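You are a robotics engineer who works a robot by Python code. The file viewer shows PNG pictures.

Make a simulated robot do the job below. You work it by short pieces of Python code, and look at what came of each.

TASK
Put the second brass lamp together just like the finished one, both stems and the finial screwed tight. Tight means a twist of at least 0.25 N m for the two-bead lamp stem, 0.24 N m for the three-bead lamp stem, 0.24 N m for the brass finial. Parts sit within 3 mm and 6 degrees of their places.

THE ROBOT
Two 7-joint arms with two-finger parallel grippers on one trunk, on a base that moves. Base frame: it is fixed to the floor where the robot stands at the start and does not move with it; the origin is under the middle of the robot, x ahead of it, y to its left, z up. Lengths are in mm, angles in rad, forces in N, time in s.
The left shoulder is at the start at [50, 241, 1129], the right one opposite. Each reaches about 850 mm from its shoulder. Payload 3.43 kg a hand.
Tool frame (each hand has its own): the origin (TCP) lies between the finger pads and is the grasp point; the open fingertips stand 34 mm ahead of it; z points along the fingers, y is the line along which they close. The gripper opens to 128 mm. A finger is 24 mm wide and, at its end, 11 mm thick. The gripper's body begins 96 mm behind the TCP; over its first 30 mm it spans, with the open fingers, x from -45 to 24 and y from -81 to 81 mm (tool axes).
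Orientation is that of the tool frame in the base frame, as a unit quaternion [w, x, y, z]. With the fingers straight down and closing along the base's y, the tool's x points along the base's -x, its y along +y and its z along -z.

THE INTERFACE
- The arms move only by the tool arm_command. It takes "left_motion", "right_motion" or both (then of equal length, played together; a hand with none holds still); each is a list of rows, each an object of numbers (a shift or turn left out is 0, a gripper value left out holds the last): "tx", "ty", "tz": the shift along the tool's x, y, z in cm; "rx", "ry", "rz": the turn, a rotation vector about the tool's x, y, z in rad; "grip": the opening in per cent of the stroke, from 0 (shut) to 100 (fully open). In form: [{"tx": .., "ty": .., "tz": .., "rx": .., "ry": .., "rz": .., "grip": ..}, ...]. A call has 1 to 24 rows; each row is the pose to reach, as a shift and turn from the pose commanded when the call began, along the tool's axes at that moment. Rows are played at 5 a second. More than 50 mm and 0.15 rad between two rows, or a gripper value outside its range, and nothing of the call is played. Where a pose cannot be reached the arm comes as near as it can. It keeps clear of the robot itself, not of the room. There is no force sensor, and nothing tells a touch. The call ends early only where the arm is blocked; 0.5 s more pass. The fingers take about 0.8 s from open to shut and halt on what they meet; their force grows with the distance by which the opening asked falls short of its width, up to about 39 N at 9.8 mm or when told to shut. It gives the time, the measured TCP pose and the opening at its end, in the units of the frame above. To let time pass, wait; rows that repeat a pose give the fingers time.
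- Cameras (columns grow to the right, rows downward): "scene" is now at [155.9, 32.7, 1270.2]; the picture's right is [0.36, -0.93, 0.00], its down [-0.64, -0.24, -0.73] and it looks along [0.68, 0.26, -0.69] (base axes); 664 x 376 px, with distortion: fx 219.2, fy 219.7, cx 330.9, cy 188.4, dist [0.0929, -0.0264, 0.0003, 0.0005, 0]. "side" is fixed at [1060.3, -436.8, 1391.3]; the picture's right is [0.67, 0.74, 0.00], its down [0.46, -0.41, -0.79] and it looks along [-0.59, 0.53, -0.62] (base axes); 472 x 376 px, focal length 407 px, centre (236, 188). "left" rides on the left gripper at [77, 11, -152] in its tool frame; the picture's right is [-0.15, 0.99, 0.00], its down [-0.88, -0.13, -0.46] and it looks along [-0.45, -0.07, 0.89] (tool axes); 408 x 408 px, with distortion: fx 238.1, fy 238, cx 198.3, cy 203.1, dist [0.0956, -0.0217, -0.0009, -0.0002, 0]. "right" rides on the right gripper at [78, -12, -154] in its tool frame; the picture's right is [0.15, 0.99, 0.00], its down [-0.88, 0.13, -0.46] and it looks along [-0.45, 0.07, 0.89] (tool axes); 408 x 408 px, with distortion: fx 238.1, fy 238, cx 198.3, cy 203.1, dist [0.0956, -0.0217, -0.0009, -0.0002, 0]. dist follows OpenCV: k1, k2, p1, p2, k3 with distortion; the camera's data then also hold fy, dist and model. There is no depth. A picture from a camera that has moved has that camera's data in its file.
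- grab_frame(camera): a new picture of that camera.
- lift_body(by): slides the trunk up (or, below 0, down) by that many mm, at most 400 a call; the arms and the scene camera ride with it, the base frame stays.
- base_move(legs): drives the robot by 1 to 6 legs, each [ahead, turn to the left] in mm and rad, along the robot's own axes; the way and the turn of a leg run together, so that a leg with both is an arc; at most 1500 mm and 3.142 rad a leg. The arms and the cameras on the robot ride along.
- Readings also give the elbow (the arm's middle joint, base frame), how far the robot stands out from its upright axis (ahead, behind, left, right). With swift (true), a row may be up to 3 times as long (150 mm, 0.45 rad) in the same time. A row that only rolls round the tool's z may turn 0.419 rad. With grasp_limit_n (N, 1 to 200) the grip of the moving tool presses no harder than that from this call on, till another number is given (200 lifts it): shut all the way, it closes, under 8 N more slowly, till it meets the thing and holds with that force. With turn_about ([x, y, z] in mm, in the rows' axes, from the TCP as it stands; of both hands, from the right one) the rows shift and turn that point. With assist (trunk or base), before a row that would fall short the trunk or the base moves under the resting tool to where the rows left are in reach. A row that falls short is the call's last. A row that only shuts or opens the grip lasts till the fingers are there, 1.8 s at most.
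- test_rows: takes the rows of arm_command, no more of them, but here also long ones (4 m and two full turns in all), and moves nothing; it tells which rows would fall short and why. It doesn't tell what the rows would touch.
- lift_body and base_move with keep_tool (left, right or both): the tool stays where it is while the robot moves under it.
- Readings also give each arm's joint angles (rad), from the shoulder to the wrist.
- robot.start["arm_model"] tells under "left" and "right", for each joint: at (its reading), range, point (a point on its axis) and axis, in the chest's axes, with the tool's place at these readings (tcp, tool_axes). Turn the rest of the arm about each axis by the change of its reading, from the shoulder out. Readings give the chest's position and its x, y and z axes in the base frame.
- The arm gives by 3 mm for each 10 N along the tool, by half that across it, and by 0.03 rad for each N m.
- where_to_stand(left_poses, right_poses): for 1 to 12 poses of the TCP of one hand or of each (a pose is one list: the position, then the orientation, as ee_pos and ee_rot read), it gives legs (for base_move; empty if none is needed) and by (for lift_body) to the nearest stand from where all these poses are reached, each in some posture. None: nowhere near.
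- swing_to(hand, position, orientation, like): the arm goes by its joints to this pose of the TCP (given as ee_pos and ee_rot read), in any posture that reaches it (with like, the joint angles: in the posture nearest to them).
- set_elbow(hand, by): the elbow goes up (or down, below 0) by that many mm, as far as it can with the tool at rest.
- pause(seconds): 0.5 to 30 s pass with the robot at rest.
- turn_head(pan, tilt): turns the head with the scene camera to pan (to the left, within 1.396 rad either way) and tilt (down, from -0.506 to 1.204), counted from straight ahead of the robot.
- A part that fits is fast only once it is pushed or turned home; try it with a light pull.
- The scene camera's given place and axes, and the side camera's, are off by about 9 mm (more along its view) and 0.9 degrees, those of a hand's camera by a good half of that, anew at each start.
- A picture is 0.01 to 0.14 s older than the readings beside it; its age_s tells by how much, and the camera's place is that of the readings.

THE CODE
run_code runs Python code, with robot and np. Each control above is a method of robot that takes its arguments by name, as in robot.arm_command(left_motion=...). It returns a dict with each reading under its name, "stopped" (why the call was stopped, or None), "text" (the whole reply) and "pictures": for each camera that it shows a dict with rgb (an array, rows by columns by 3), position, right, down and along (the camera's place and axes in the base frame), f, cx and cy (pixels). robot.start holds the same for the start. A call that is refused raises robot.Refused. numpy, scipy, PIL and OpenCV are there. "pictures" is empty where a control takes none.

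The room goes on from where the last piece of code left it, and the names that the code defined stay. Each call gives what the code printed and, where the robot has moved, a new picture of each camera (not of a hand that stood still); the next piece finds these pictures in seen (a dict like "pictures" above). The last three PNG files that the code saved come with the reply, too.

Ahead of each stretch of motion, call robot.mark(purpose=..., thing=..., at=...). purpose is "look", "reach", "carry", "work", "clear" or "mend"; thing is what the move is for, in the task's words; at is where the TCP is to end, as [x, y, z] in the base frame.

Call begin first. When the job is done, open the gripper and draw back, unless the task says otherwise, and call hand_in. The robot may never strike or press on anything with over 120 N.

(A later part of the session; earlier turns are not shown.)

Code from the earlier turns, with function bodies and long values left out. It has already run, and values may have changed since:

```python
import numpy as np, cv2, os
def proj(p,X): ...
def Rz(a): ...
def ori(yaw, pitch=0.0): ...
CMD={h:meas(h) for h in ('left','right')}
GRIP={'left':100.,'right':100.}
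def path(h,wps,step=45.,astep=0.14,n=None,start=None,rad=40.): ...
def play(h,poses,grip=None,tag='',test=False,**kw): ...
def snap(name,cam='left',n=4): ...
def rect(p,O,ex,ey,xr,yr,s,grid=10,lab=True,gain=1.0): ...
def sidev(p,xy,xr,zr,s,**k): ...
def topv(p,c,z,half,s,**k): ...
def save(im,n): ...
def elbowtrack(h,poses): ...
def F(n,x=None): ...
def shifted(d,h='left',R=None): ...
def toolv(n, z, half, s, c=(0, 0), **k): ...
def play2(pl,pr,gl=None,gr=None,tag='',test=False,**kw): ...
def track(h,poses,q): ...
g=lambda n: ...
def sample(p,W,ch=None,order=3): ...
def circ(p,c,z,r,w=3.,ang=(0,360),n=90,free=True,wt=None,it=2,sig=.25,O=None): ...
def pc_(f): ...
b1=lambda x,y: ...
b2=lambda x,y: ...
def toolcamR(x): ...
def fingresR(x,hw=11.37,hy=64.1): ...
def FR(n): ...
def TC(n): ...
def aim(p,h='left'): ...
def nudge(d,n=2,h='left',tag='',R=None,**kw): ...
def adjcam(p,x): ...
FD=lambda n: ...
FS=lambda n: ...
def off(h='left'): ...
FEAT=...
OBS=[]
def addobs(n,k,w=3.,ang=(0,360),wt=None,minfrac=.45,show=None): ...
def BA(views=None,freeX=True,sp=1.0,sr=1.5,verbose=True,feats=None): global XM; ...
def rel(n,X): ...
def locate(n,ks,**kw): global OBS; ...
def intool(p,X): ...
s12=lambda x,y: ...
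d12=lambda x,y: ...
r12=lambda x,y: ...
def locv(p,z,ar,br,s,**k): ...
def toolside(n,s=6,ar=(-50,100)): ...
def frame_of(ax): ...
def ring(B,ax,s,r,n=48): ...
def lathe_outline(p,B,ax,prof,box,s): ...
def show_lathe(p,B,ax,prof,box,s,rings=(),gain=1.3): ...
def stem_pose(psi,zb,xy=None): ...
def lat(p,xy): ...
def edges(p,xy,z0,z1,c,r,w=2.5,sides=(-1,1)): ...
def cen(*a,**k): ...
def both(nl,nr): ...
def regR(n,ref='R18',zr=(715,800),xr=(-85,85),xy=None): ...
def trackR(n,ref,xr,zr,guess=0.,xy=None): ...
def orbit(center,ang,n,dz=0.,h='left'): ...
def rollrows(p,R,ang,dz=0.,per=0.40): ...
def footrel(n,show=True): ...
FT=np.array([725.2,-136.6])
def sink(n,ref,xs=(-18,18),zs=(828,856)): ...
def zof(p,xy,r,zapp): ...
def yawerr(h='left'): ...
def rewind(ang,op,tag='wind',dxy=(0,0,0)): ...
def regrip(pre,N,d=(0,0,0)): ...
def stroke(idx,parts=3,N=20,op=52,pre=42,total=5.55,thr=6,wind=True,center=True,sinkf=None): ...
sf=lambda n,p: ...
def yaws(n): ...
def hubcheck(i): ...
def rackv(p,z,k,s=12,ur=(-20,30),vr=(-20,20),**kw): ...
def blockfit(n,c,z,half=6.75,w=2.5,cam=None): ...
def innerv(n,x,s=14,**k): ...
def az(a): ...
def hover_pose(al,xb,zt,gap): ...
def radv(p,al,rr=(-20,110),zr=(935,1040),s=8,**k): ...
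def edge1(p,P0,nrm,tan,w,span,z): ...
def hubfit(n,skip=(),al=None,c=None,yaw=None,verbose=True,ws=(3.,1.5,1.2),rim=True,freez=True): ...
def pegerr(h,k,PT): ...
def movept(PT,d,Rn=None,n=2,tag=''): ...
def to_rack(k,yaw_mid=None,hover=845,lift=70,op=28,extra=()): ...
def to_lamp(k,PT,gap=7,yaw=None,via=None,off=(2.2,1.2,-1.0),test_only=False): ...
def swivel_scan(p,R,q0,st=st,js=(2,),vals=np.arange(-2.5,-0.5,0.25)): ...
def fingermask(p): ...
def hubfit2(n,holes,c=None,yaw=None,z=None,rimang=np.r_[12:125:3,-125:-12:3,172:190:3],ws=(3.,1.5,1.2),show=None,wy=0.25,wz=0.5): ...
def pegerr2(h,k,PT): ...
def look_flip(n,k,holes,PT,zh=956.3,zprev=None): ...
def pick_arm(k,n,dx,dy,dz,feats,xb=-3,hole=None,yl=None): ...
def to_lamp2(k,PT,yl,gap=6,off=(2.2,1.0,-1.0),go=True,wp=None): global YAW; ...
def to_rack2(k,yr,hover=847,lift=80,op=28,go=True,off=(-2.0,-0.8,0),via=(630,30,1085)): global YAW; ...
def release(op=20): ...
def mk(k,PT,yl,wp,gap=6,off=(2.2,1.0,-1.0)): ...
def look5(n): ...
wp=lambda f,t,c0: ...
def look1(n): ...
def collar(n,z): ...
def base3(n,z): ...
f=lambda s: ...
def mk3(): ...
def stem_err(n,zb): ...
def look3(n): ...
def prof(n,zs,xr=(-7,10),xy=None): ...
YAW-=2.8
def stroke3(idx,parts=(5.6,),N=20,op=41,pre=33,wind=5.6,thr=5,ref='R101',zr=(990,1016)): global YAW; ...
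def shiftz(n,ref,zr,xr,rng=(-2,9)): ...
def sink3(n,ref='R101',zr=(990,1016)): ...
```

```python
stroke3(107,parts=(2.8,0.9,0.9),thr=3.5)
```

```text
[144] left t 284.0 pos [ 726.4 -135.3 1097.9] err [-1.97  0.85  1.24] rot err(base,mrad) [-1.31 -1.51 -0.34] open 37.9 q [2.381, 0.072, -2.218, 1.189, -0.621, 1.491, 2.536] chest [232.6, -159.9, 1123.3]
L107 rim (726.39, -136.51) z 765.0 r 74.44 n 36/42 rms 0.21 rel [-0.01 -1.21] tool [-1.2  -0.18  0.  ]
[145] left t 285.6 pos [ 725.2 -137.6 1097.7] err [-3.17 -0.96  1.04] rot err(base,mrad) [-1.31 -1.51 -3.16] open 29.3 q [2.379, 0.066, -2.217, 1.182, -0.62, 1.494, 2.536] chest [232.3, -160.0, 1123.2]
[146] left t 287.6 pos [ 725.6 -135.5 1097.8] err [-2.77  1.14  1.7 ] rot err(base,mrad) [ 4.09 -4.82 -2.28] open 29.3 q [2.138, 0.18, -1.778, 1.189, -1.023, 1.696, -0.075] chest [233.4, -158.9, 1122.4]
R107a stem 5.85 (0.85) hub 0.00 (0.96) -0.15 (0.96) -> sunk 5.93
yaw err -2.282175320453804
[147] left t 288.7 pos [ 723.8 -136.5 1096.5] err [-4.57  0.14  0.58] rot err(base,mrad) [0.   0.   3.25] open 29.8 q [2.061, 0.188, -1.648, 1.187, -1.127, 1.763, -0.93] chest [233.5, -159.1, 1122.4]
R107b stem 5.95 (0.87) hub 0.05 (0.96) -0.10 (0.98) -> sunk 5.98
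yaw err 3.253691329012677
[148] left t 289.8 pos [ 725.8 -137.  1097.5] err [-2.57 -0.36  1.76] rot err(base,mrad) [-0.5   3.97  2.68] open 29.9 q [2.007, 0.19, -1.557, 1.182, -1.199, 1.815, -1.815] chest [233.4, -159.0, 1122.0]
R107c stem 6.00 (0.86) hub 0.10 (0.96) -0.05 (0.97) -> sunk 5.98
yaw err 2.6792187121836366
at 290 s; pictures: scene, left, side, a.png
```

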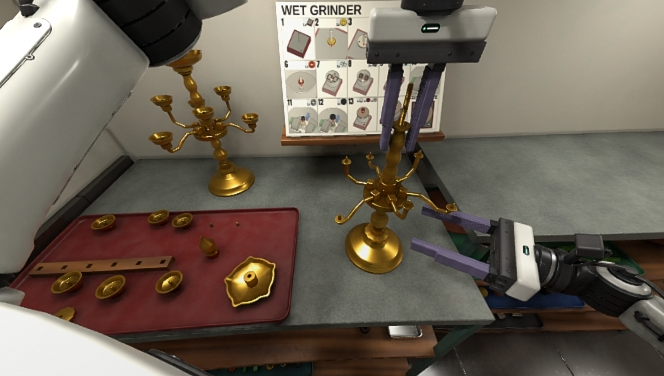

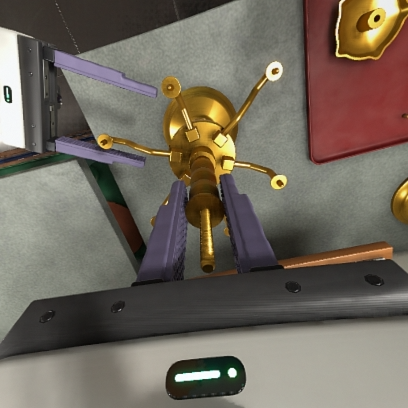

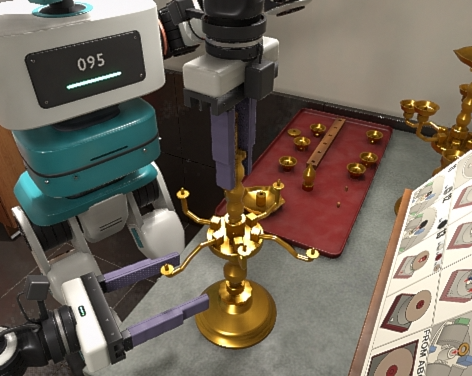

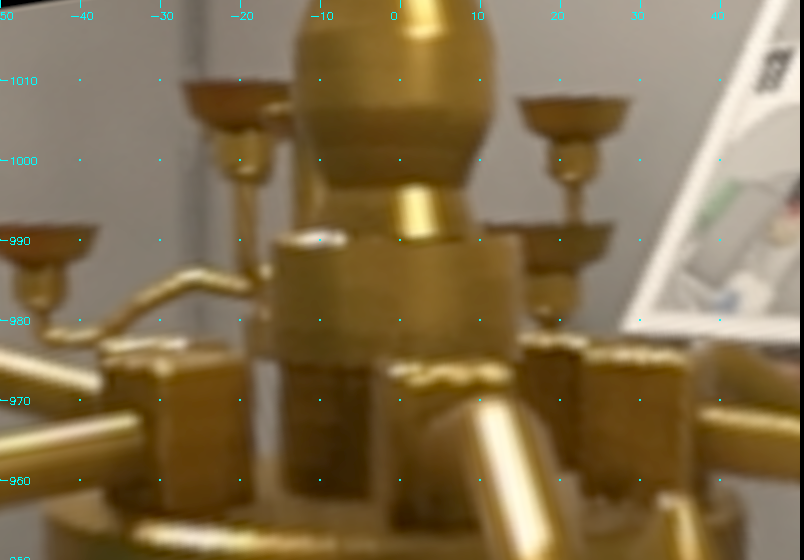

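```python
a=CMD['left']
play('left',[a,a],grip=[0,0],tag='full grip',grasp_limit_n=200); print('yaw err',yawerr())
snap('R108a','right'); snap('L108a')
a=CMD['left']
play('left',[(a[0],a[1]@Rz(x)) for x in (0.1,0.2,0.3,0.4)],tag='tighten'); YAW-=0.4
print('yaw err',yawerr()); snap('R108b','right'); snap('L108b'); sink3('R108b')
save([sidev(FR(n),FT,(-50,60),(940,1025),7,gain=1.4) for n in ('R108a','R108b')],'a.png')
save([toolv(n,-4.6,25,10,c=(-5,0),gain=1.5) for n in ('L108a','L108b')],'b.png')
```

```text
[149] left t 290.4 pos [ 725.8 -137.1 1097.5] err [-2.57 -0.46  1.76] rot err(base,mrad) [1.49 4.22 0.69] open 29.7 q [2.007, 0.188, -1.557, 1.18, -1.199, 1.817, -1.815] chest [233.4, -158.8, 1122.0]
yaw err 0.6948526847461285
[150] left t 291.6 pos [ 726.  -136.9 1097.4] err [-2.37 -0.26  1.66] rot err(base,mrad) [ 0.3   3.99 17.93] open 29.7 q [1.998, 0.188, -1.545, 1.178, -1.211, 1.824, -2.197] chest [232.9, -158.9, 1122.2]
yaw err 17.927761248588418
R108b stem 6.05 (0.97) hub 0.05 (0.96) -0.05 (0.94) -> sunk 6.05
at 292 s; pictures: scene, left, side, a.png, b.png
```

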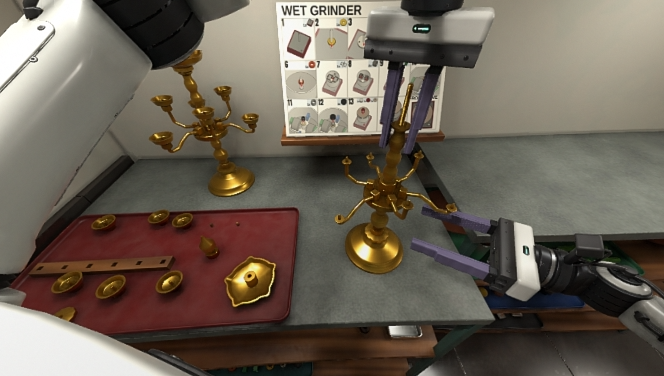

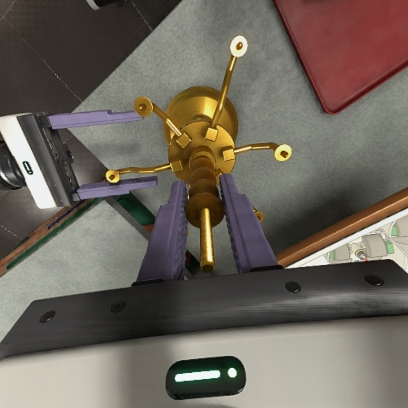

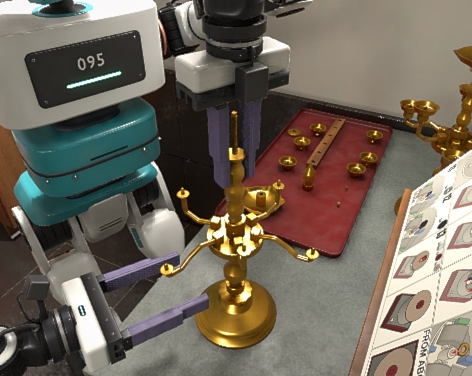

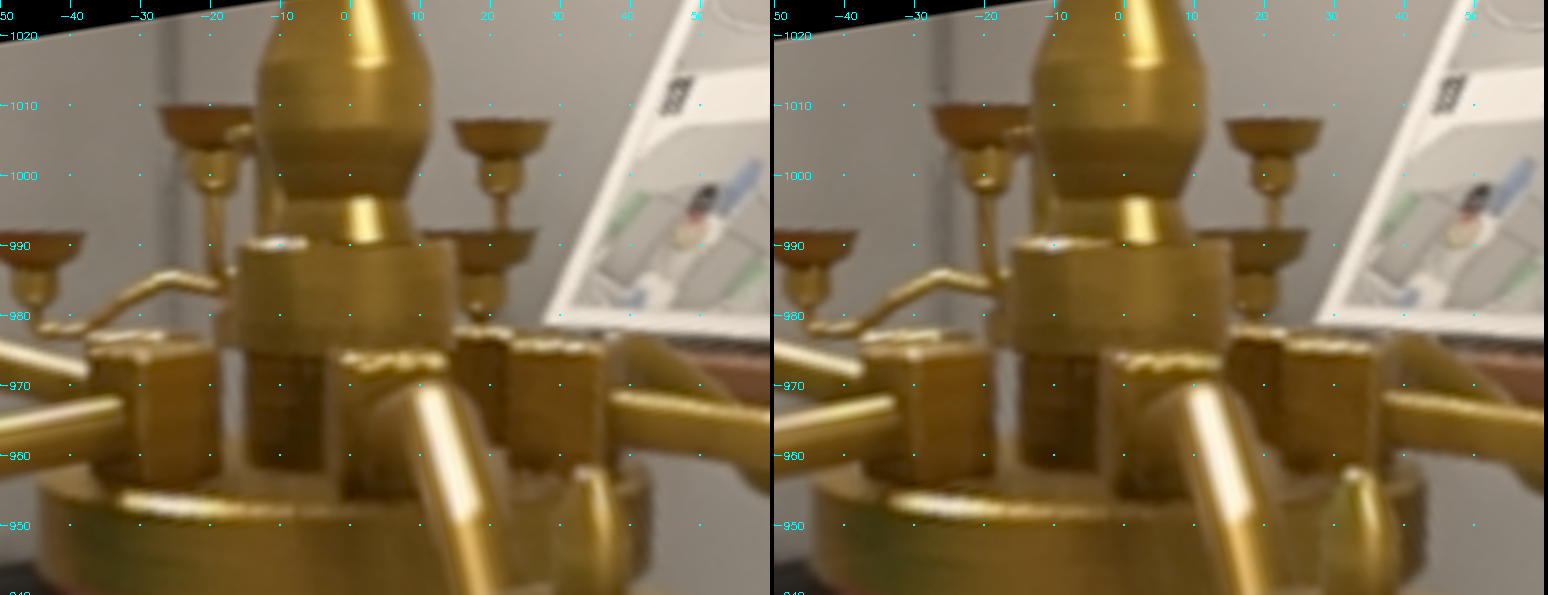

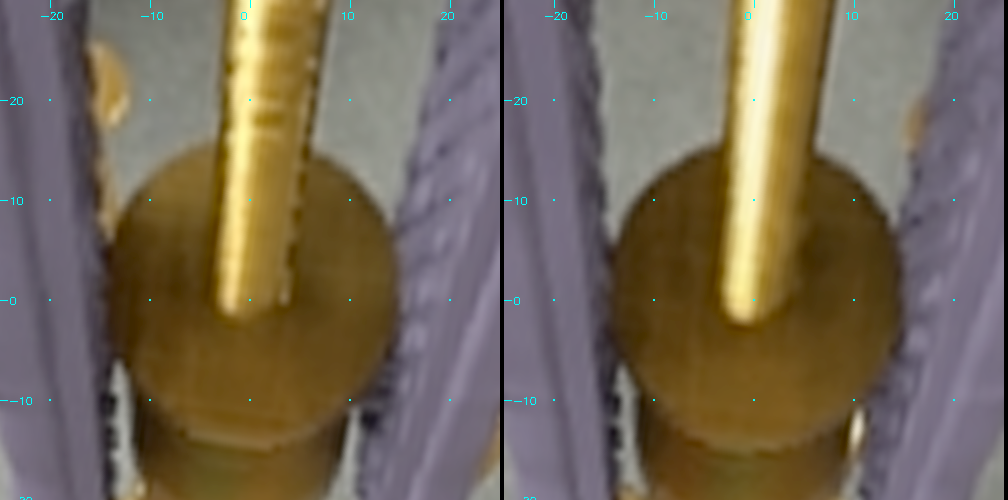

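```python
AX=np.array([725.9,-136.8])
PL={}
for n in ('L101','L102','L103','L104a','L106a','L107a','L107b','L107c','L108b'):
    p=F(n); d=footrel(n,False)+p['tcp'][:2]-AX
    for k in range(6):
        a=np.radians(-31.3)+k*np.pi/3; r,z=((85.3,1009.3),(119.7,960.3))[k%2]
        c=AX+d*0.7+r*az(a)[:2]; uv=np.ravel(proj(p,[*c,z]))
        if uv[1]>195 and 140<uv[0]<275: continue
        try:
            f=circ(p,c,z,9,4.5,free=False); f=circ(p,f['c'],z,9,1.8)
            if f['n']>55: PL.setdefault(k,[]).append((n,f['c']-d*0.7,f['r'],f['uv']))
        except Exception as e: pass
for k in PL: print(k,[(n,np.round(c,1).tolist(),round(r,2)) for n,c,r,_ in PL[k]])
q=FR('R93')
save([sidev(q,(704,396),(-40,40),(930,1000),8,gain=1.5),sidev(F('L96'),FEAT['cD'][:2],(-40,40),(750,820),8),sidev(F('L79'),FEAT['cC'][:2],(-40,40),(750,820),8)],'a.png')
```

```text
0 [('L101', [797.7, -184.5], np.float64(8.73)), ('L102', [797.6, -182.1], np.float64(8.95)), ('L106a', [797.9, -182.5], np.float64(8.46)), ('L107a', [797.7, -182.4], np.float64(8.97)), ('L107b', [797.6, -183.0], np.float64(8.25))]
1 [('L101', [834.0, -83.0], np.float64(8.48)), ('L102', [833.0, -81.4], np.float64(8.54)), ('L103', [835.1, -83.5], np.float64(8.27)), ('L104a', [834.8, -82.9], np.float64(8.45)), ('L107a', [832.9, -81.6], np.float64(8.63))]
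2 [('L101', [730.4, -51.7], np.float64(8.76)), ('L103', [731.4, -51.6], np.float64(8.71)), ('L104a', [731.1, -51.5], np.float64(8.69)), ('L107c', [731.9, -51.1], np.float64(8.6)), ('L108b', [732.2, -51.6], np.float64(8.62))]
3 [('L101', [625.8, -71.2], np.float64(8.71)), ('L103', [626.2, -70.8], np.float64(8.75)), ('L104a', [626.1, -70.7], np.float64(8.74)), ('L106a', [625.4, -69.5], np.float64(8.75)), ('L107b', [625.9, -69.6], np.float64(8.77)), ('L107c', [626.8, -69.8], np.float64(8.74))]
4 [('L102', [649.2, -173.5], np.float64(8.75)), ('L103', [649.7, -175.6], np.float64(8.92)), ('L104a', [649.3, -175.9], np.float64(8.42)), ('L107a', [649.2, -173.9], np.float64(8.75)), ('L107c', [649.8, -174.4], np.float64(8.83)), ('L108b', [649.7, -174.5], np.float64(8.86))]
5 [('L102', [718.8, -255.1], np.float64(8.81)), ('L106a', [718.9, -254.9], np.float64(8.76)), ('L107a', [719.0, -255.5], np.float64(8.82)), ('L107c', [719.3, -256.5], np.float64(8.61)), ('L108b', [718.6, -257.0], np.float64(8.63))]
at 292 s; pictures: a.png
```

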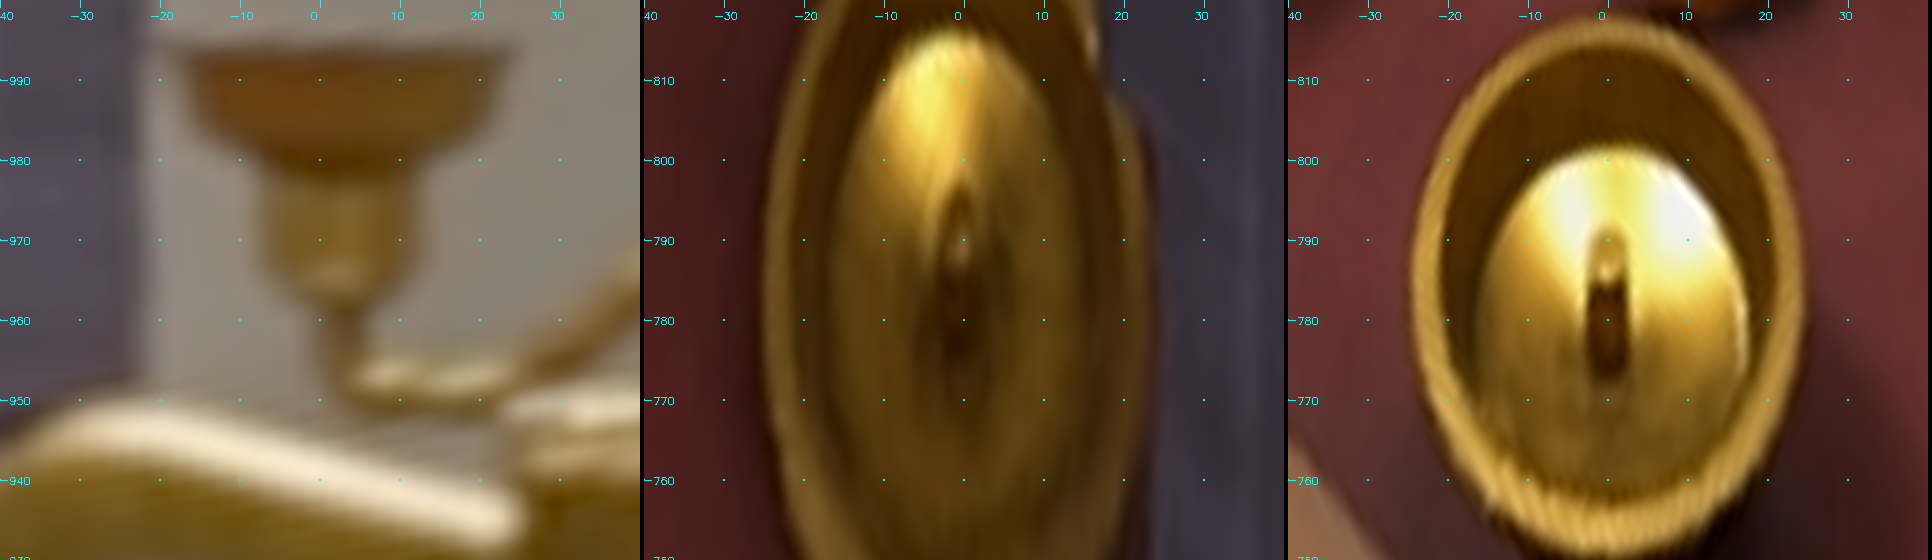

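```python
for k in range(6):
    FEAT['q%d'%k]=[*np.mean([c for _,c,_,_ in PL[k]],0),(1009.3,960.3)[k%2],8.7]
vs=sorted({n for k in PL for n,_,_,_ in PL[k]})
OBS=[o for o in OBS if o[0] not in vs]
for k in PL:
    for n,c,r,uv in PL[k]: OBS.append((n,'q%d'%k,uv))
FEAT['foot']=[*AX,765,74.44]
for n in vs:
    p=F(n); a=np.degrees(np.arctan2(p['Rt'][1,0],p['Rt'][0,0])); f=circ(p,AX,765,74.44,2,ang=[(a-85,a+85)],wt=(0,0,-1),free=False); OBS.append((n,'foot',f['uv']))
BA(views=vs,freeX=False,feats=['q%d'%k for k in range(6)]+['foot'],sr=2.0)
def cup_pose(c,zrim,yaw,pitch,tz):
    R=ori(yaw,pitch); return (np.r_[c[:2],zrim]-R@[0,0,tz],R)
c0,Rc=CMD['left']; print(YAW,np.arctan2(-Rc[1,0],-Rc[0,0]))
```

```text
L101 [-0.36  0.3   0.01  0.41  1.07 -0.89] cam-tcp [-0.98 -1.16 -1.26] fk-tcp [-1.24  0.63  0.94]
L102 [-0.08 -0.7   0.67  1.56 -0.46 -3.55] cam-tcp [-2.6  -2.03 -0.59] fk-tcp [-0.07  0.33 -0.87]
L103 [-0.26  0.57 -1.15  0.6  -0.12  1.15] cam-tcp [ 0.42  0.04 -1.01] fk-tcp [ 0.09  1.15 -1.15]
L104a [-0.18 -0.3  -1.11 -0.7   0.75 -0.78] cam-tcp [ 1.05 -1.52 -1.88] fk-tcp [ 0.29 -0.71 -0.48]
L106a [ 0.8  -0.22  0.3   0.07 -0.41 -2.39] cam-tcp [-0.14 -1.67 -1.68] fk-tcp [ 2.   -0.52 -0.06]
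L107a [-0.3  -0.16  0.62  0.91 -0.28 -4.81] cam-tcp [-1.35 -2.82 -2.06] fk-tcp [ 0.03  0.36 -1.59]
L107b [ 1.49 -0.54  0.86 -1.19 -1.96  0.33] cam-tcp [-0.11 -0.86 -0.42] fk-tcp [ 1.3  -0.79 -0.37]
L107c [-0.58  0.59 -0.48 -0.86  0.48  3.52] cam-tcp [-1.08  0.19 -0.51] fk-tcp [-0.4   0.33 -1.16]
L108b [-0.52  0.46 -0.37 -1.18  0.09  7.43] cam-tcp [-0.7  -0.54  0.35] fk-tcp [-0.45  0.61 -1.17]
foot [ 725.7  -136.41  764.84   74.41] [0.43 0.41 2.16 0.31]
q0 [ 796.8  -182.87 1012.24    8.6 ] [0.5  0.37 0.94 0.05]
q1 [832.59 -82.68 962.99   8.39] [0.61 0.43 1.11 0.05]
q2 [ 730.33  -51.52 1011.46    8.58] [0.39 0.48 0.99 0.05]
q3 [626.47 -70.52 963.17   8.65] [0.43 0.45 1.14 0.05]
q4 [ 649.69 -173.74 1012.11    8.65] [0.38 0.36 0.93 0.04]
q5 [ 718.48 -254.66  963.57    8.65] [0.37 0.52 1.15 0.05]
XM [ 9.03 -2.95 -8.26 -5.44 -4.33  5.65] [0.01 0.01 0.01 0.01 0.01 0.01] cost 204.0
-0.15000000000000013 -0.15000000000000077
at 292 s; pictures: none, as the robot has not moved
```

```python
PITCH=0.
def go_cup(name,yaw,pitch,first,via,op=60,tz=52,go=True,off=(1.5,0.8,-1),hold=2):
    global YAW,PITCH
    y0,p0=YAW,PITCH; f=lambda s: ori(y0+(yaw-y0)*s,p0+(pitch-p0)*s)
    hov,R=cup_pose(FEAT[name],790.1,yaw,pitch,tz); hov=hov+off
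    wps=[(first,f(0))]+[(p_,f(s)) for p_,s in via]+[(hov-R@[0,0,40]+[0,-12,0],f(1)),(hov,R)]
    ps=path('left',wps,rad=30,astep=0.148)
    r=play('left',ps+[(hov+R@[0,0,tz-13],R)],test=True); assert 'every row' in r['text']
    if not go: return ps
    robot.mark(purpose='reach',thing='lamp cup',at=list(hov+R@[0,0,tz-13]))
    g0=GRIP['left']*1.28
    play('left',ps,grip=[g0]*hold+[op]*(len(ps)-hold),tag='over '+name); YAW,PITCH=yaw,pitch
c0,Rc=CMD['left']
args=('cD',0.37,0.25,c0+Rc@[50,0,0],[([640,20,1075],0.4),([590,250,930],0.85)])
ps=go_cup(*args,go=False); elbowtrack('left',ps[::3]+[ps[-1]])
robot.mark(purpose='clear',thing='three-bead lamp stem',at=list(c0+Rc@[50,0,0]))
play('left',[(c0,Rc),(c0,Rc)],grip=[46,46],tag='release stem3'); print('yaw err after release',yawerr())
go_cup(*args)
snap('L109'); snap('R109','right'); snap('S109','scene')
def rimfit(n,c,z=790.1,r=24.05,w=4):
    p=F(n); f=circ(p,c,z,r,w,wt=(0,1,0),free=False); f=circ(p,f['c'],z,r,1.5,wt=(0,1,0))
    s=r/f['r']; C=p['position']; X=C+(np.r_[f['c'],z]-C)*s
    print(n,'rim',pc_(f),'| by size',X,'| tool (z fixed)',intool(p,[*f['c'],z]),'(by size)',intool(p,X)); return f,intool(p,[*f['c'],z]),intool(p,X)
f,ta,tb=rimfit('L109',FEAT['cD'][:2])
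save(topv(F('L109'),FEAT['cD'][:2],790.1,45,7),'a.png')
```

```text
17 every row is in reach
[ 703. -133. 1096.] [ 2.01  0.24 -1.53  1.3  -1.19  1.81 -2.14] 0.0 elbow uv [ 576.  -93. 1252.]
[ 653.  -28. 1082.] [ 2.04  0.64 -1.52  1.8  -1.19  1.78 -1.91] 0.0 elbow uv [ 580.   32. 1241.]
[ 626.   84. 1034.] [ 2.01  1.06 -1.56  2.1  -1.31  1.75 -1.92] 0.0 elbow uv [ 545.  145. 1195.]
[603. 190. 968.] [ 1.93  1.47 -1.65  2.25 -1.53  1.67 -2.1 ] 0.0 elbow uv [ 467.  230. 1139.]
[597. 298. 905.] [ 1.83  1.75 -1.75  2.15 -1.73  1.49 -2.37] 0.0 elbow uv [ 391.  265. 1109.]
[615. 367. 839.] [ 1.75  1.75 -1.9   1.92 -1.8   1.23 -2.52] 0.0 elbow uv [ 390.  265. 1109.]
[615. 367. 839.] [ 1.75  1.75 -1.9   1.92 -1.8   1.23 -2.52] 0.0 elbow uv [ 390.  265. 1109.]
[151] left t 292.5 pos [ 727.  -137.  1097.9] err [-1.37 -0.36  2.16] rot err(base,mrad) [-1.84  2.14 -0.17] open 45.2 q [1.997, 0.187, -1.545, 1.175, -1.213, 1.822, -2.217] chest [233.6, -159.1, 1122.1]
yaw err after release -0.16851714427590372
17 every row is in reach
[152] left t 296.2 pos [613.6 369.3 839.6] err [-0.93  2.55  0.12] rot err(base,mrad) [-1.68  0.98 -3.42] open 60.5 q [1.641, 1.758, -1.796, 1.923, -1.778, 1.222, -2.534] chest [232.9, -159.2, 1119.4]
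L109 rim (626.81, 372.35) z 790.1 r 24.14 n 81/90 rms 0.15 | by size [626.31 372.2  790.81] | tool (z fixed) [-0.86 -1.83 51.28] (by size) [-0.53 -1.8  50.47]
at 296 s; pictures: scene, left, side, a.png
```

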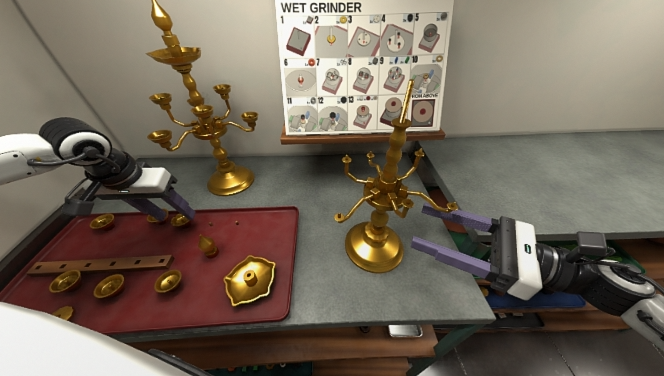

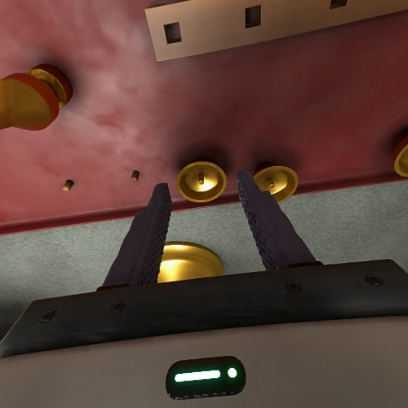

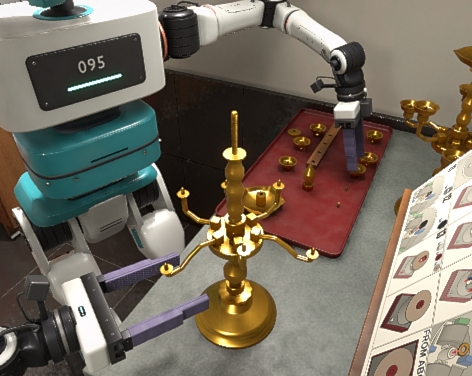

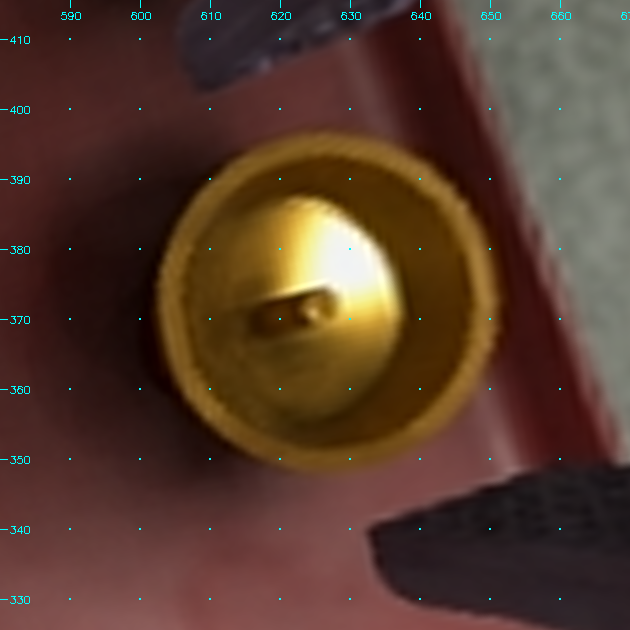

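```python
def rim_tool(n,t,r=24.05,w=2.5):
    """level rim near tool point t; returns its centre in the tool frame (depth by size)"""
    p=F(n); X=p['tcp']+p['Rt']@np.array(t); ca=np.degrees(np.arctan2(p['Rt'][1,0],p['Rt'][0,0]))
    ang=[(ca-65,ca+65),(ca+125,ca+235)]
    f=circ(p,X[:2],X[2],r,w,ang=ang,free=False); f=circ(p,f['c'],X[2],r,1.2,ang=ang,free=True)
    C=p['position']; Y=C+(np.r_[f['c'],X[2]]-C)*r/f['r']
    a,b=intool(p,[*f['c'],X[2]]),intool(p,Y); print(n,'rim in tool',a,'by size',b,'r %.2f n %d/%d'%(f['r'],f['n'],f['N'])); return a,b
def pick_cup(name,n,t,hole,N=20,tz=13):
    c0,Rc=CMD['left']; tg=shifted(Rc@np.array([t[0]*0.7,(t[1]+0.2)*0.7,t[2]-tz]))
    play('left',path('left',[(tg[0]-Rc@[0,0,18],Rc),tg],n=3,rad=0),grip=[60,58,56],tag='down to '+name)
    snap('L%d'%n); p=F('L%d'%n); a,b=rim_tool('L%d'%n,intool(p,[*(p['tcp']+p['Rt']@[0,0,tz])[:2],790.1]),w=3)
    assert abs(a[0])<2.6 and abs(a[1])<2.6
    tg=shifted(Rc@np.array([0.6*a[0]*(abs(a[0])>1.0),0.7*(a[1]+.2)*(abs(a[1]+.2)>.7),0]))
    play('left',[tg,tg,tg],grip=[51,0,0],tag='grip '+name,grasp_limit_n=N)
    snap('L%dg'%n); a,b=rim_tool('L%dg'%n,(0,0,a[2]))
    robot.mark(purpose='carry',thing='lamp cup',at=list(np.array(FEAT['q%d'%hole][:3])+[0,0,40]))
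    c0,Rc=CMD['left']
    play('left',[(c0+[0,0,z],Rc) for z in (2,6,11,17,24)],tag='lift '+name)
    snap('L%dl'%n); a2,b2=rim_tool('L%dl'%n,a)
    save([toolv('L%dg'%n,a[2],35,7,gain=1.2),toolv('L%dl'%n,a[2],35,7,gain=1.2)],'a.png')
    return a2
tc=pick_cup('cD',110,(ta+tb)/2,3)
```

```text
[153] left t 297.4 pos [621.6 368.7 804.2] err [-2.52 -0.56  1.3 ] rot err(base,mrad) [-1.68  0.98 -3.42] open 56.7 q [1.578, 1.705, -1.859, 1.871, -1.806, 1.1, -2.508] chest [232.9, -159.1, 1119.4]
L110 rim in tool [-2.48  0.19 15.17] by size [-1.97  0.23 14.17] r 24.19 n 59/59
[154] left t 298.9 pos [622.2 369.5 803.2] err [-3.26 -0.28 -0.07] rot err(base,mrad) [-1.68  0.98 -3.42] open 45.4 q [1.578, 1.7, -1.857, 1.866, -1.805, 1.1, -2.51] chest [232.9, -159.1, 1119.4]
L110g rim in tool [-1.47 -0.28 15.54] by size [-0.62 -0.21 13.85] r 24.28 n 59/59
[155] left t 300.4 pos [624.  367.9 828.6] err [-1.46 -1.88  1.33] rot err(base,mrad) [-1.68  0.98 -3.42] open 45.4 q [1.6, 1.714, -1.794, 1.883, -1.78, 1.182, -2.524] chest [233.0, -159.1, 1119.4]
L110l rim in tool [-1.45 -0.25 15.53] by size [-0.82 -0.19 14.27] r 24.22 n 56/59
at 300 s; pictures: scene, left, side, a.png
```

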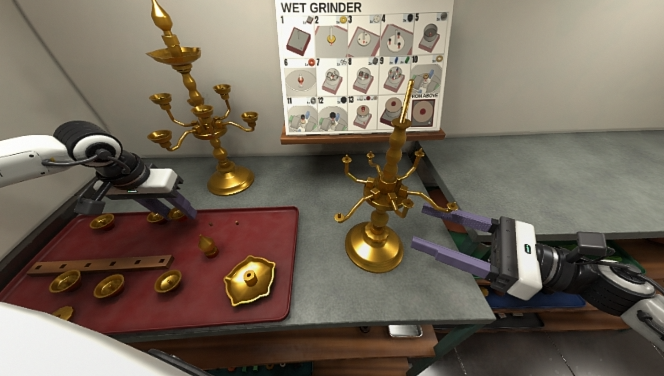

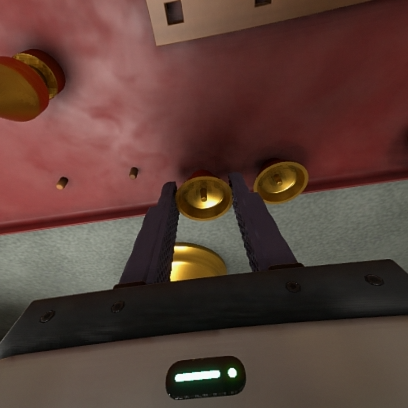

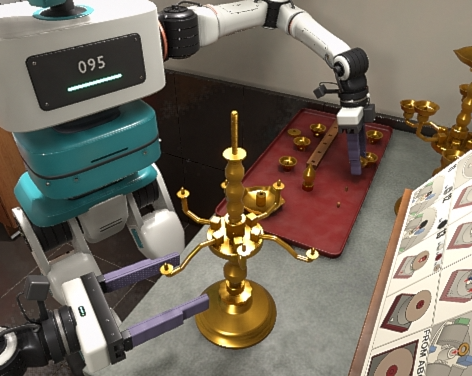

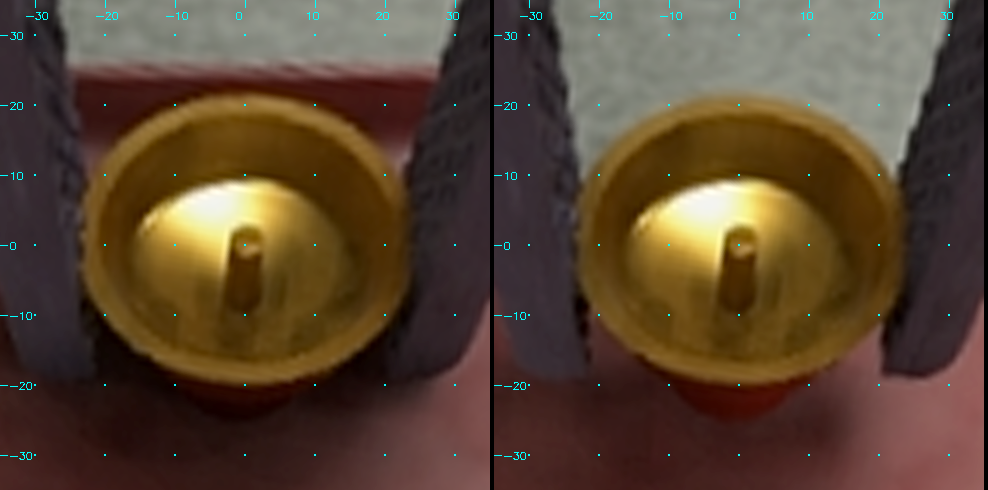

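```python
CH=26.8
def sock(tc,Rt): return np.array(tc)+Rt.T@[0,0,-CH]
def cup_to(k,tc,yaw,via,gap=18,off=(2.0,0.8,-1.2),go=True,pre=(-3,8,28)):
    global YAW
    y0=YAW; f=lambda s: ori(y0+(yaw-y0)*s,PITCH); R=f(1)
    tgt=np.array(FEAT['q%d'%k][:3])+[0,0,11+gap]-R@sock(tc,R)+off
    c0,_=CMD['left']
    ps=path('left',[(c0+[0,-12,45],f(0.03))]+[(p_,f(s)) for p_,s in via]+[(tgt+pre,f(0.99)),(tgt+[0,0,5],R)],step=42,rad=30,astep=0.148)+[(tgt,R)]
    r=play('left',ps+[(tgt-[0,0,gap+14],R)],test=True); assert 'every row' in r['text']
    if not go: return ps
    play('left',ps,tag='cup over pin %d'%k); YAW=yaw
def cup_err(n,k,tc,ang=100,show=True):
    p=F(n); X=p['tcp']+p['Rt']@sock(tc,p['Rt']); q=FEAT['q%d'%k]; ca=np.degrees(np.arctan2(p['Rt'][1,0],p['Rt'][0,0]))
    f=circ(p,q[:2],q[2],8.65,3.5,ang=[(ca-ang,ca+ang)],free=False); f=circ(p,f['c'],q[2],8.65,1.5,ang=[(ca-ang,ca+ang)],free=False)
    e=X-np.r_[f['c'],q[2]+11]; print(n,'plate',pc_(f),'socket - pin top',e)
    if show: save(topv(p,q[:2],q[2],30,10,gain=1.2),'b.png')
    return e
tc=np.array([-1.0,-0.2,14.6])
cup_to(3,tc,-0.3,[([618,200,950],0.4),([620,30,1030],0.85)])
snap('L111'); snap('R111','right'); rim_tool('L111',tc); e=cup_err('L111',3,tc)
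save(sidev(FR('R111'),FEAT['q3'][:2],(-40,40),(940,1030),8,gain=1.3),'a.png')
```

```text
16 every row is in reach
[156] left t 303.6 pos [ 621.9  -67.5 1032.2] err [-2.26  0.68  0.53] rot err(base,mrad) [-1.01 -1.32  0.45] open 45.4 q [1.946, 0.658, -1.464, 2.108, -1.377, 1.611, -1.932] chest [232.8, -159.6, 1117.3]
L111 rim in tool [-1.07 -0.25 14.62] by size [-0.96 -0.24 14.42] r 24.08 n 48/59
L111 plate (623.57, -67.82) z 963.2 r 8.65 n 44/50 rms 0.16 socket - pin top [ 2.67 -1.25 17.34]
at 304 s; pictures: scene, left, side, b.png, a.png
```

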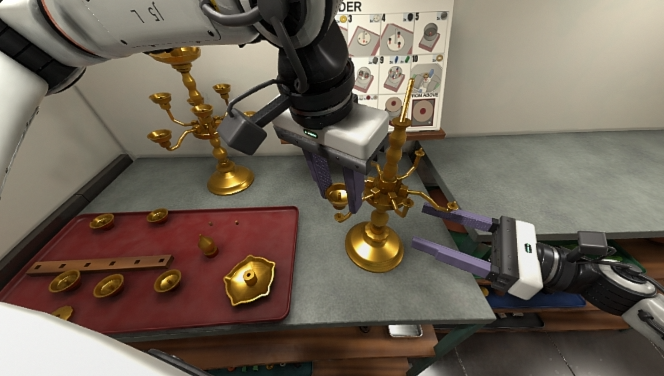

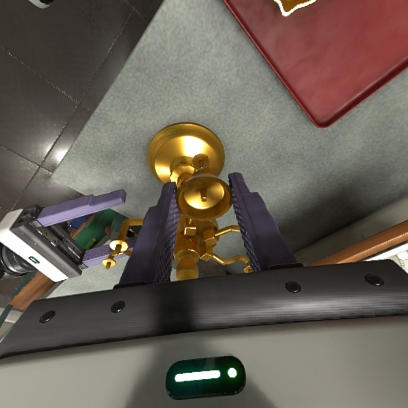

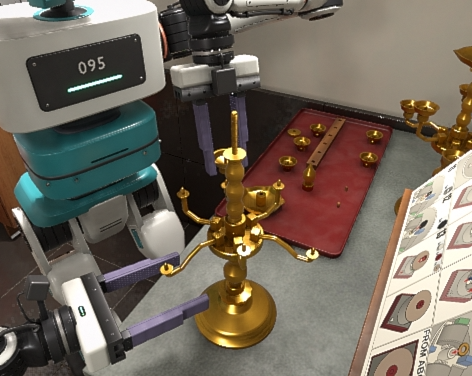

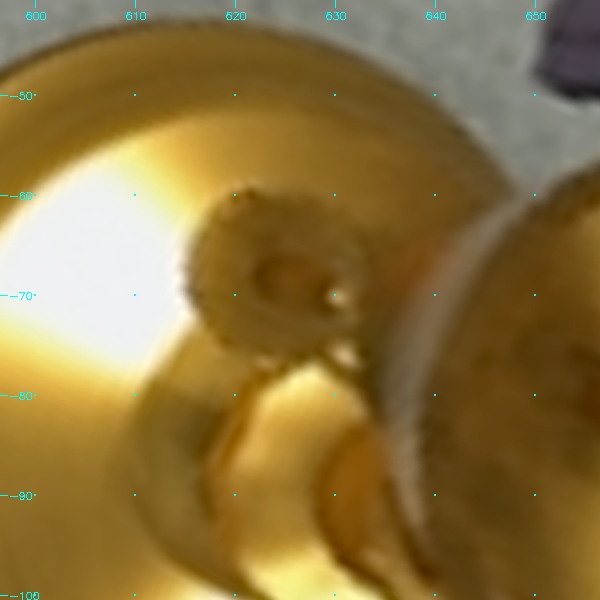

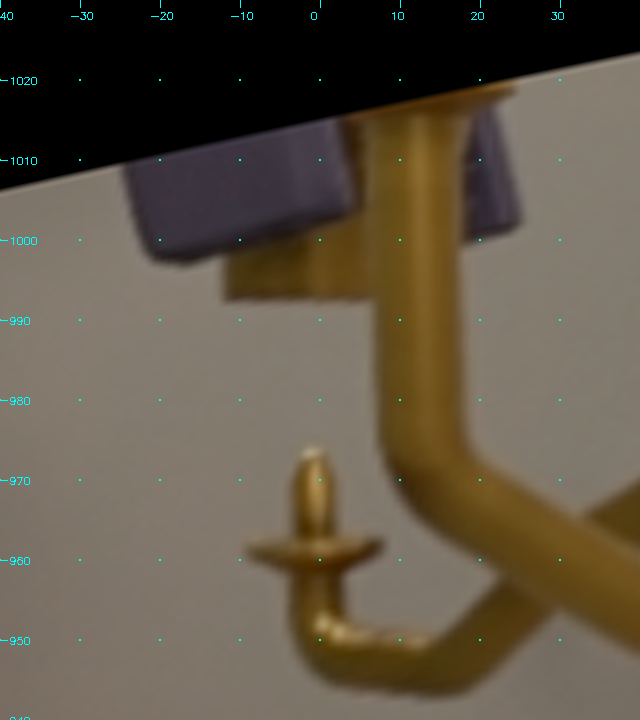

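```python
ims=[]
for n in ('L110g','L110l','L109'):
    p=F(n); f=circ(p,FEAT['cE'][:2],790.1,24.05,4,wt=(0,1,0),free=False); f=circ(p,f['c'],790.1,24.05,1.5,wt=(0,1,0)); print(n,pc_(f))
    ims.append(topv(p,f['c'],764.3,25,10,gain=2.0))
save(ims,'a.png')
save([sidev(FR(n),(775,314),(-35,35),(1000,1055),10,gain=1.5) for n in ('R62','R111')],'b.png')
```

```text
L110g (616.83, 439.81) z 790.1 r 23.83 n 58/90 rms 0.19
L110l (617.39, 439.60) z 790.1 r 24.07 n 58/90 rms 0.13
L109 (618.17, 441.63) z 790.1 r 24.17 n 59/90 rms 0.19
at 304 s; pictures: a.png, b.png
```

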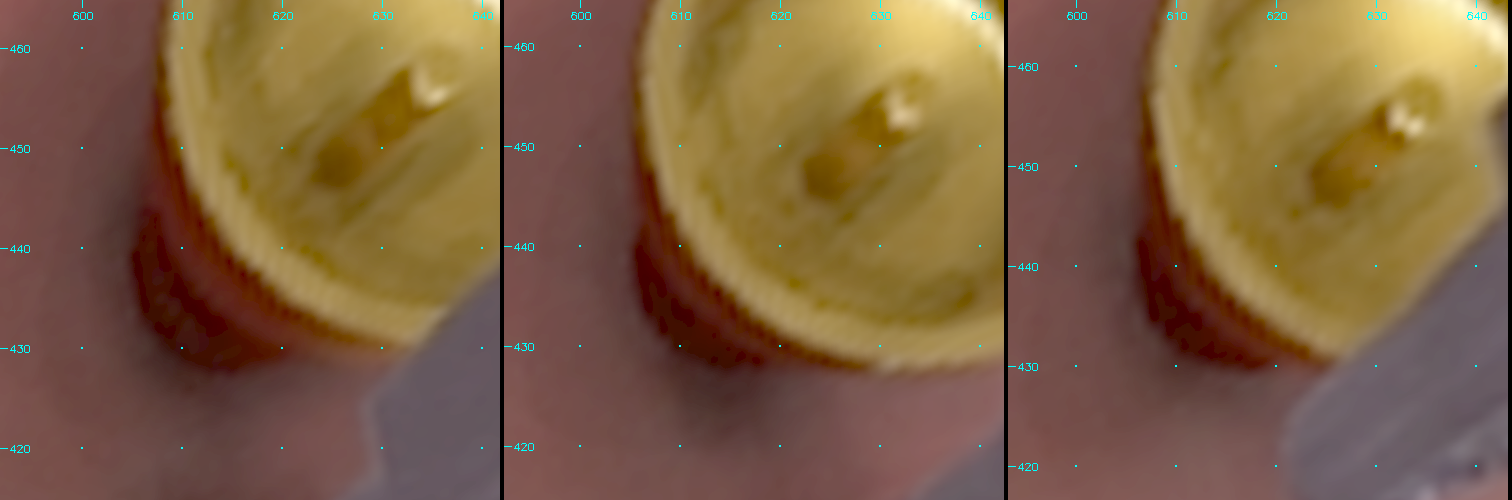

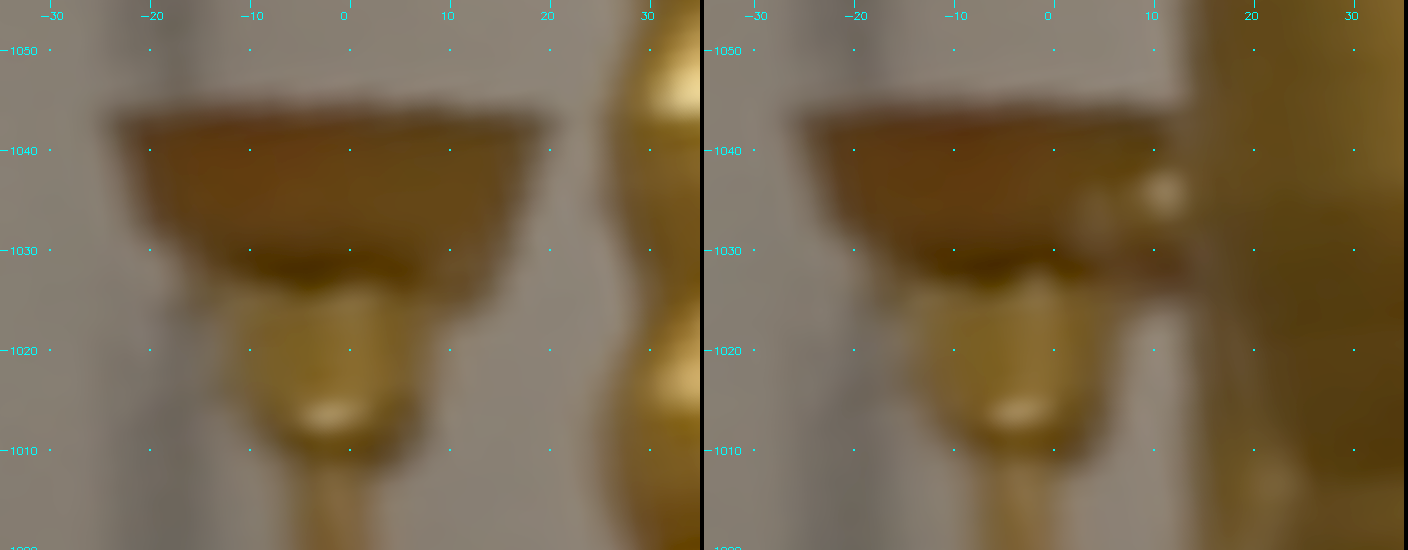

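```python
p=F('L111'); print(p['position'])
hd=az(-0.3); pc_l=np.array([623.57,-67.82,0])
save([rect(p,pc_l+[0,0,963.2],hd,az(-0.3+np.pi/2),(-15,25),(-20,20),14,gain=1.6),rect(F('L110l'),F('L110l')['tcp']+F('L110l')['Rt']@tc-[0,0,27],az(0.37),az(0.37+np.pi/2),(-20,20),(-20,20),14,gain=1.8),rect(p,p['tcp']+p['Rt']@tc-[0,0,27],hd,az(-0.3+np.pi/2),(-20,20),(-20,20),14,gain=1.6)],'a.png')
```

```text
[ 505.92  -23.46 1166.  ]
at 304 s; pictures: a.png
```

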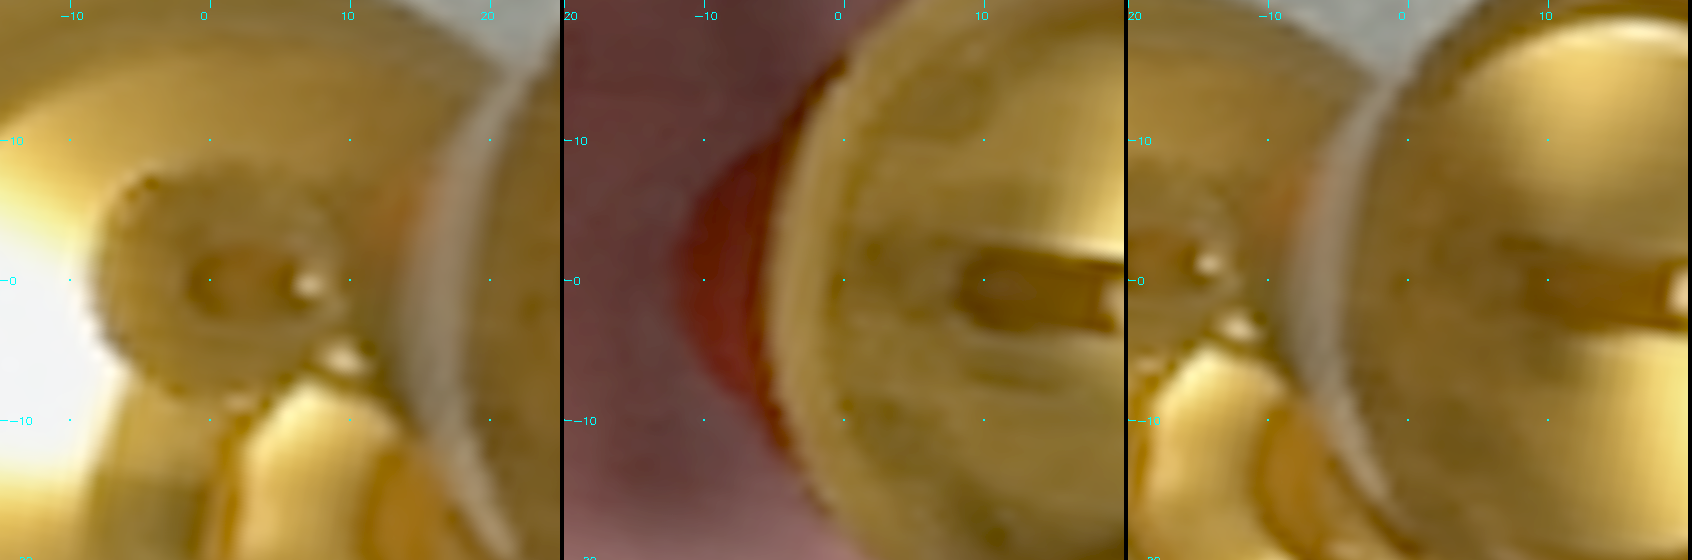

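```python
c0,Rc=CMD['left']; d=-0.6*hd
play('left',[(c0+d+[0,0,z],Rc) for z in (-8,-15,-19.5,-23)],tag='onto pin')
snap('L112'); snap('R112','right'); rim_tool('L112',tc)
save(sidev(FR('R112'),FEAT['q3'][:2],(-40,40),(940,1020),8,gain=1.3),'a.png')
save([toolv('L111',tc[2],35,7,gain=1.2),toolv('L112',tc[2],35,7,gain=1.2)],'b.png')
```

```text
[157] left t 304.7 pos [ 622.2  -67.4 1011. ] err [-1.38  0.6   2.33] rot err(base,mrad) [-1.01 -1.32  0.45] open 45.4 q [1.908, 0.663, -1.491, 2.145, -1.428, 1.581, -1.909] chest [232.9, -159.6, 1117.3]
L112 rim in tool [-1.08 -0.22 14.62] by size [-1.1  -0.23 14.66] r 24.04 n 49/59
at 305 s; pictures: scene, left, side, a.png, b.png
```

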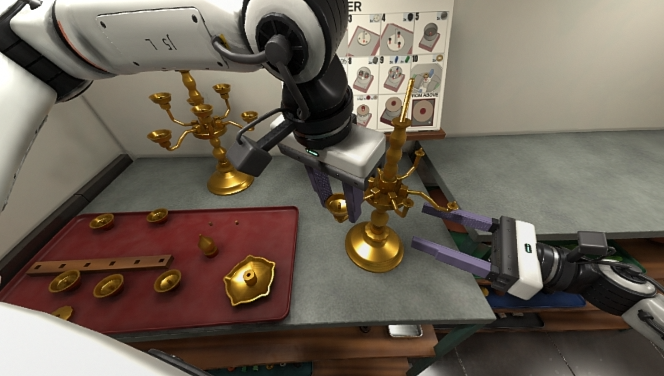

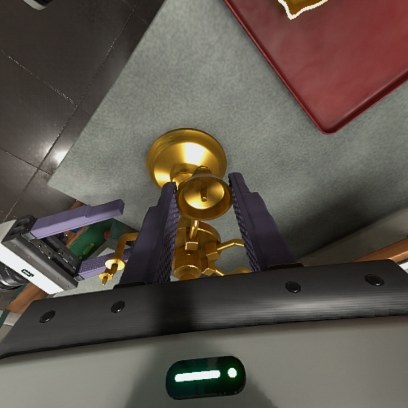

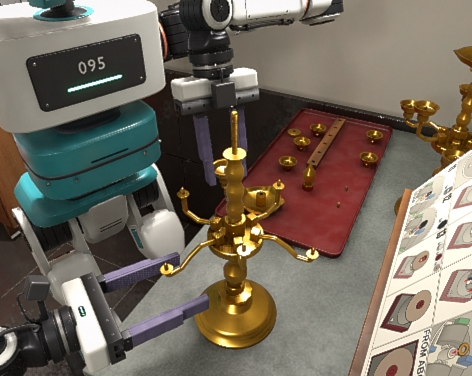

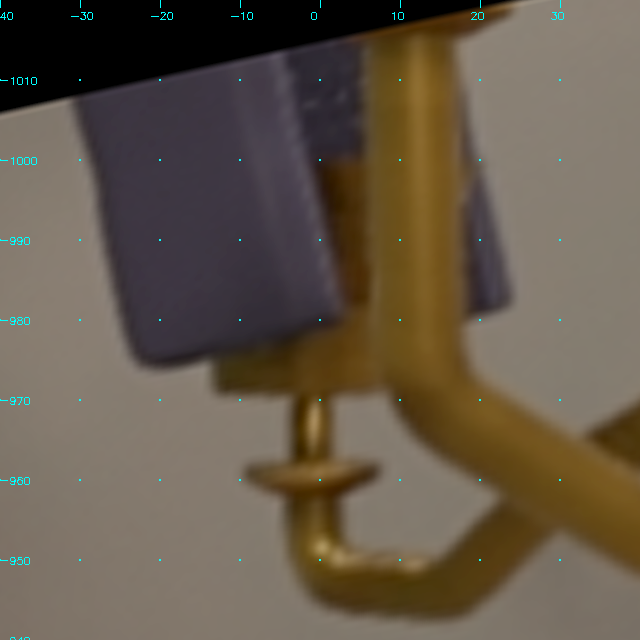

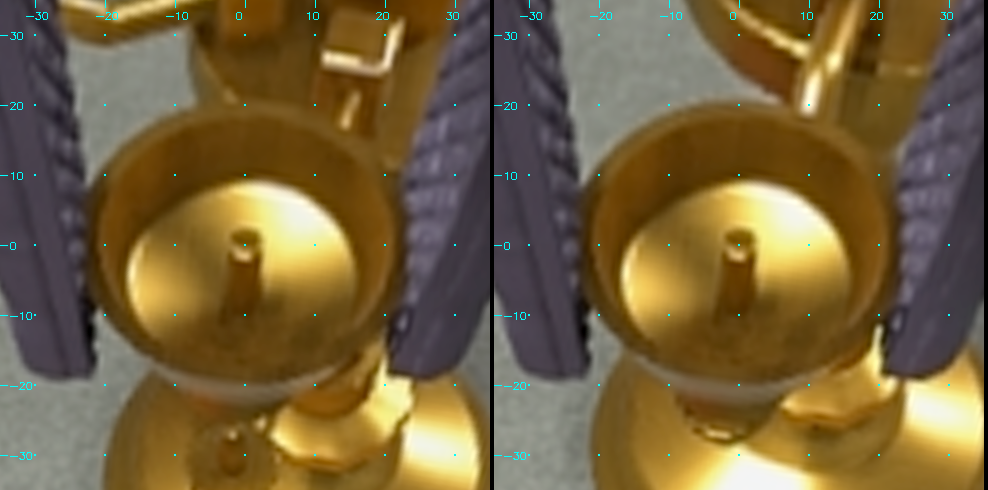

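```python
c0,Rc=CMD['left']; d=0.7*hd
play('left',[(c0+d+[0,0,z],Rc) for z in (-1,-4.5,-8.5)],tag='seat cup')
snap('L113'); snap('R113','right'); rim_tool('L113',tc)
save(sidev(FR('R113'),FEAT['q3'][:2],(-40,40),(940,1020),8,gain=1.3),'a.png')
```

```text
[158] left t 305.6 pos [ 622.6  -69.2 1001.2] err [-1.65 -0.99  1.03] rot err(base,mrad) [-3.27 -2.98  0.24] open 45.4 q [1.89, 0.663, -1.501, 2.155, -1.452, 1.567, -1.902] chest [232.9, -159.6, 1117.3]
L113 rim in tool [-1.11 -0.29 14.63] by size [-0.56 -0.24 13.52] r 24.20 n 54/59
at 306 s; pictures: scene, left, side, a.png
```

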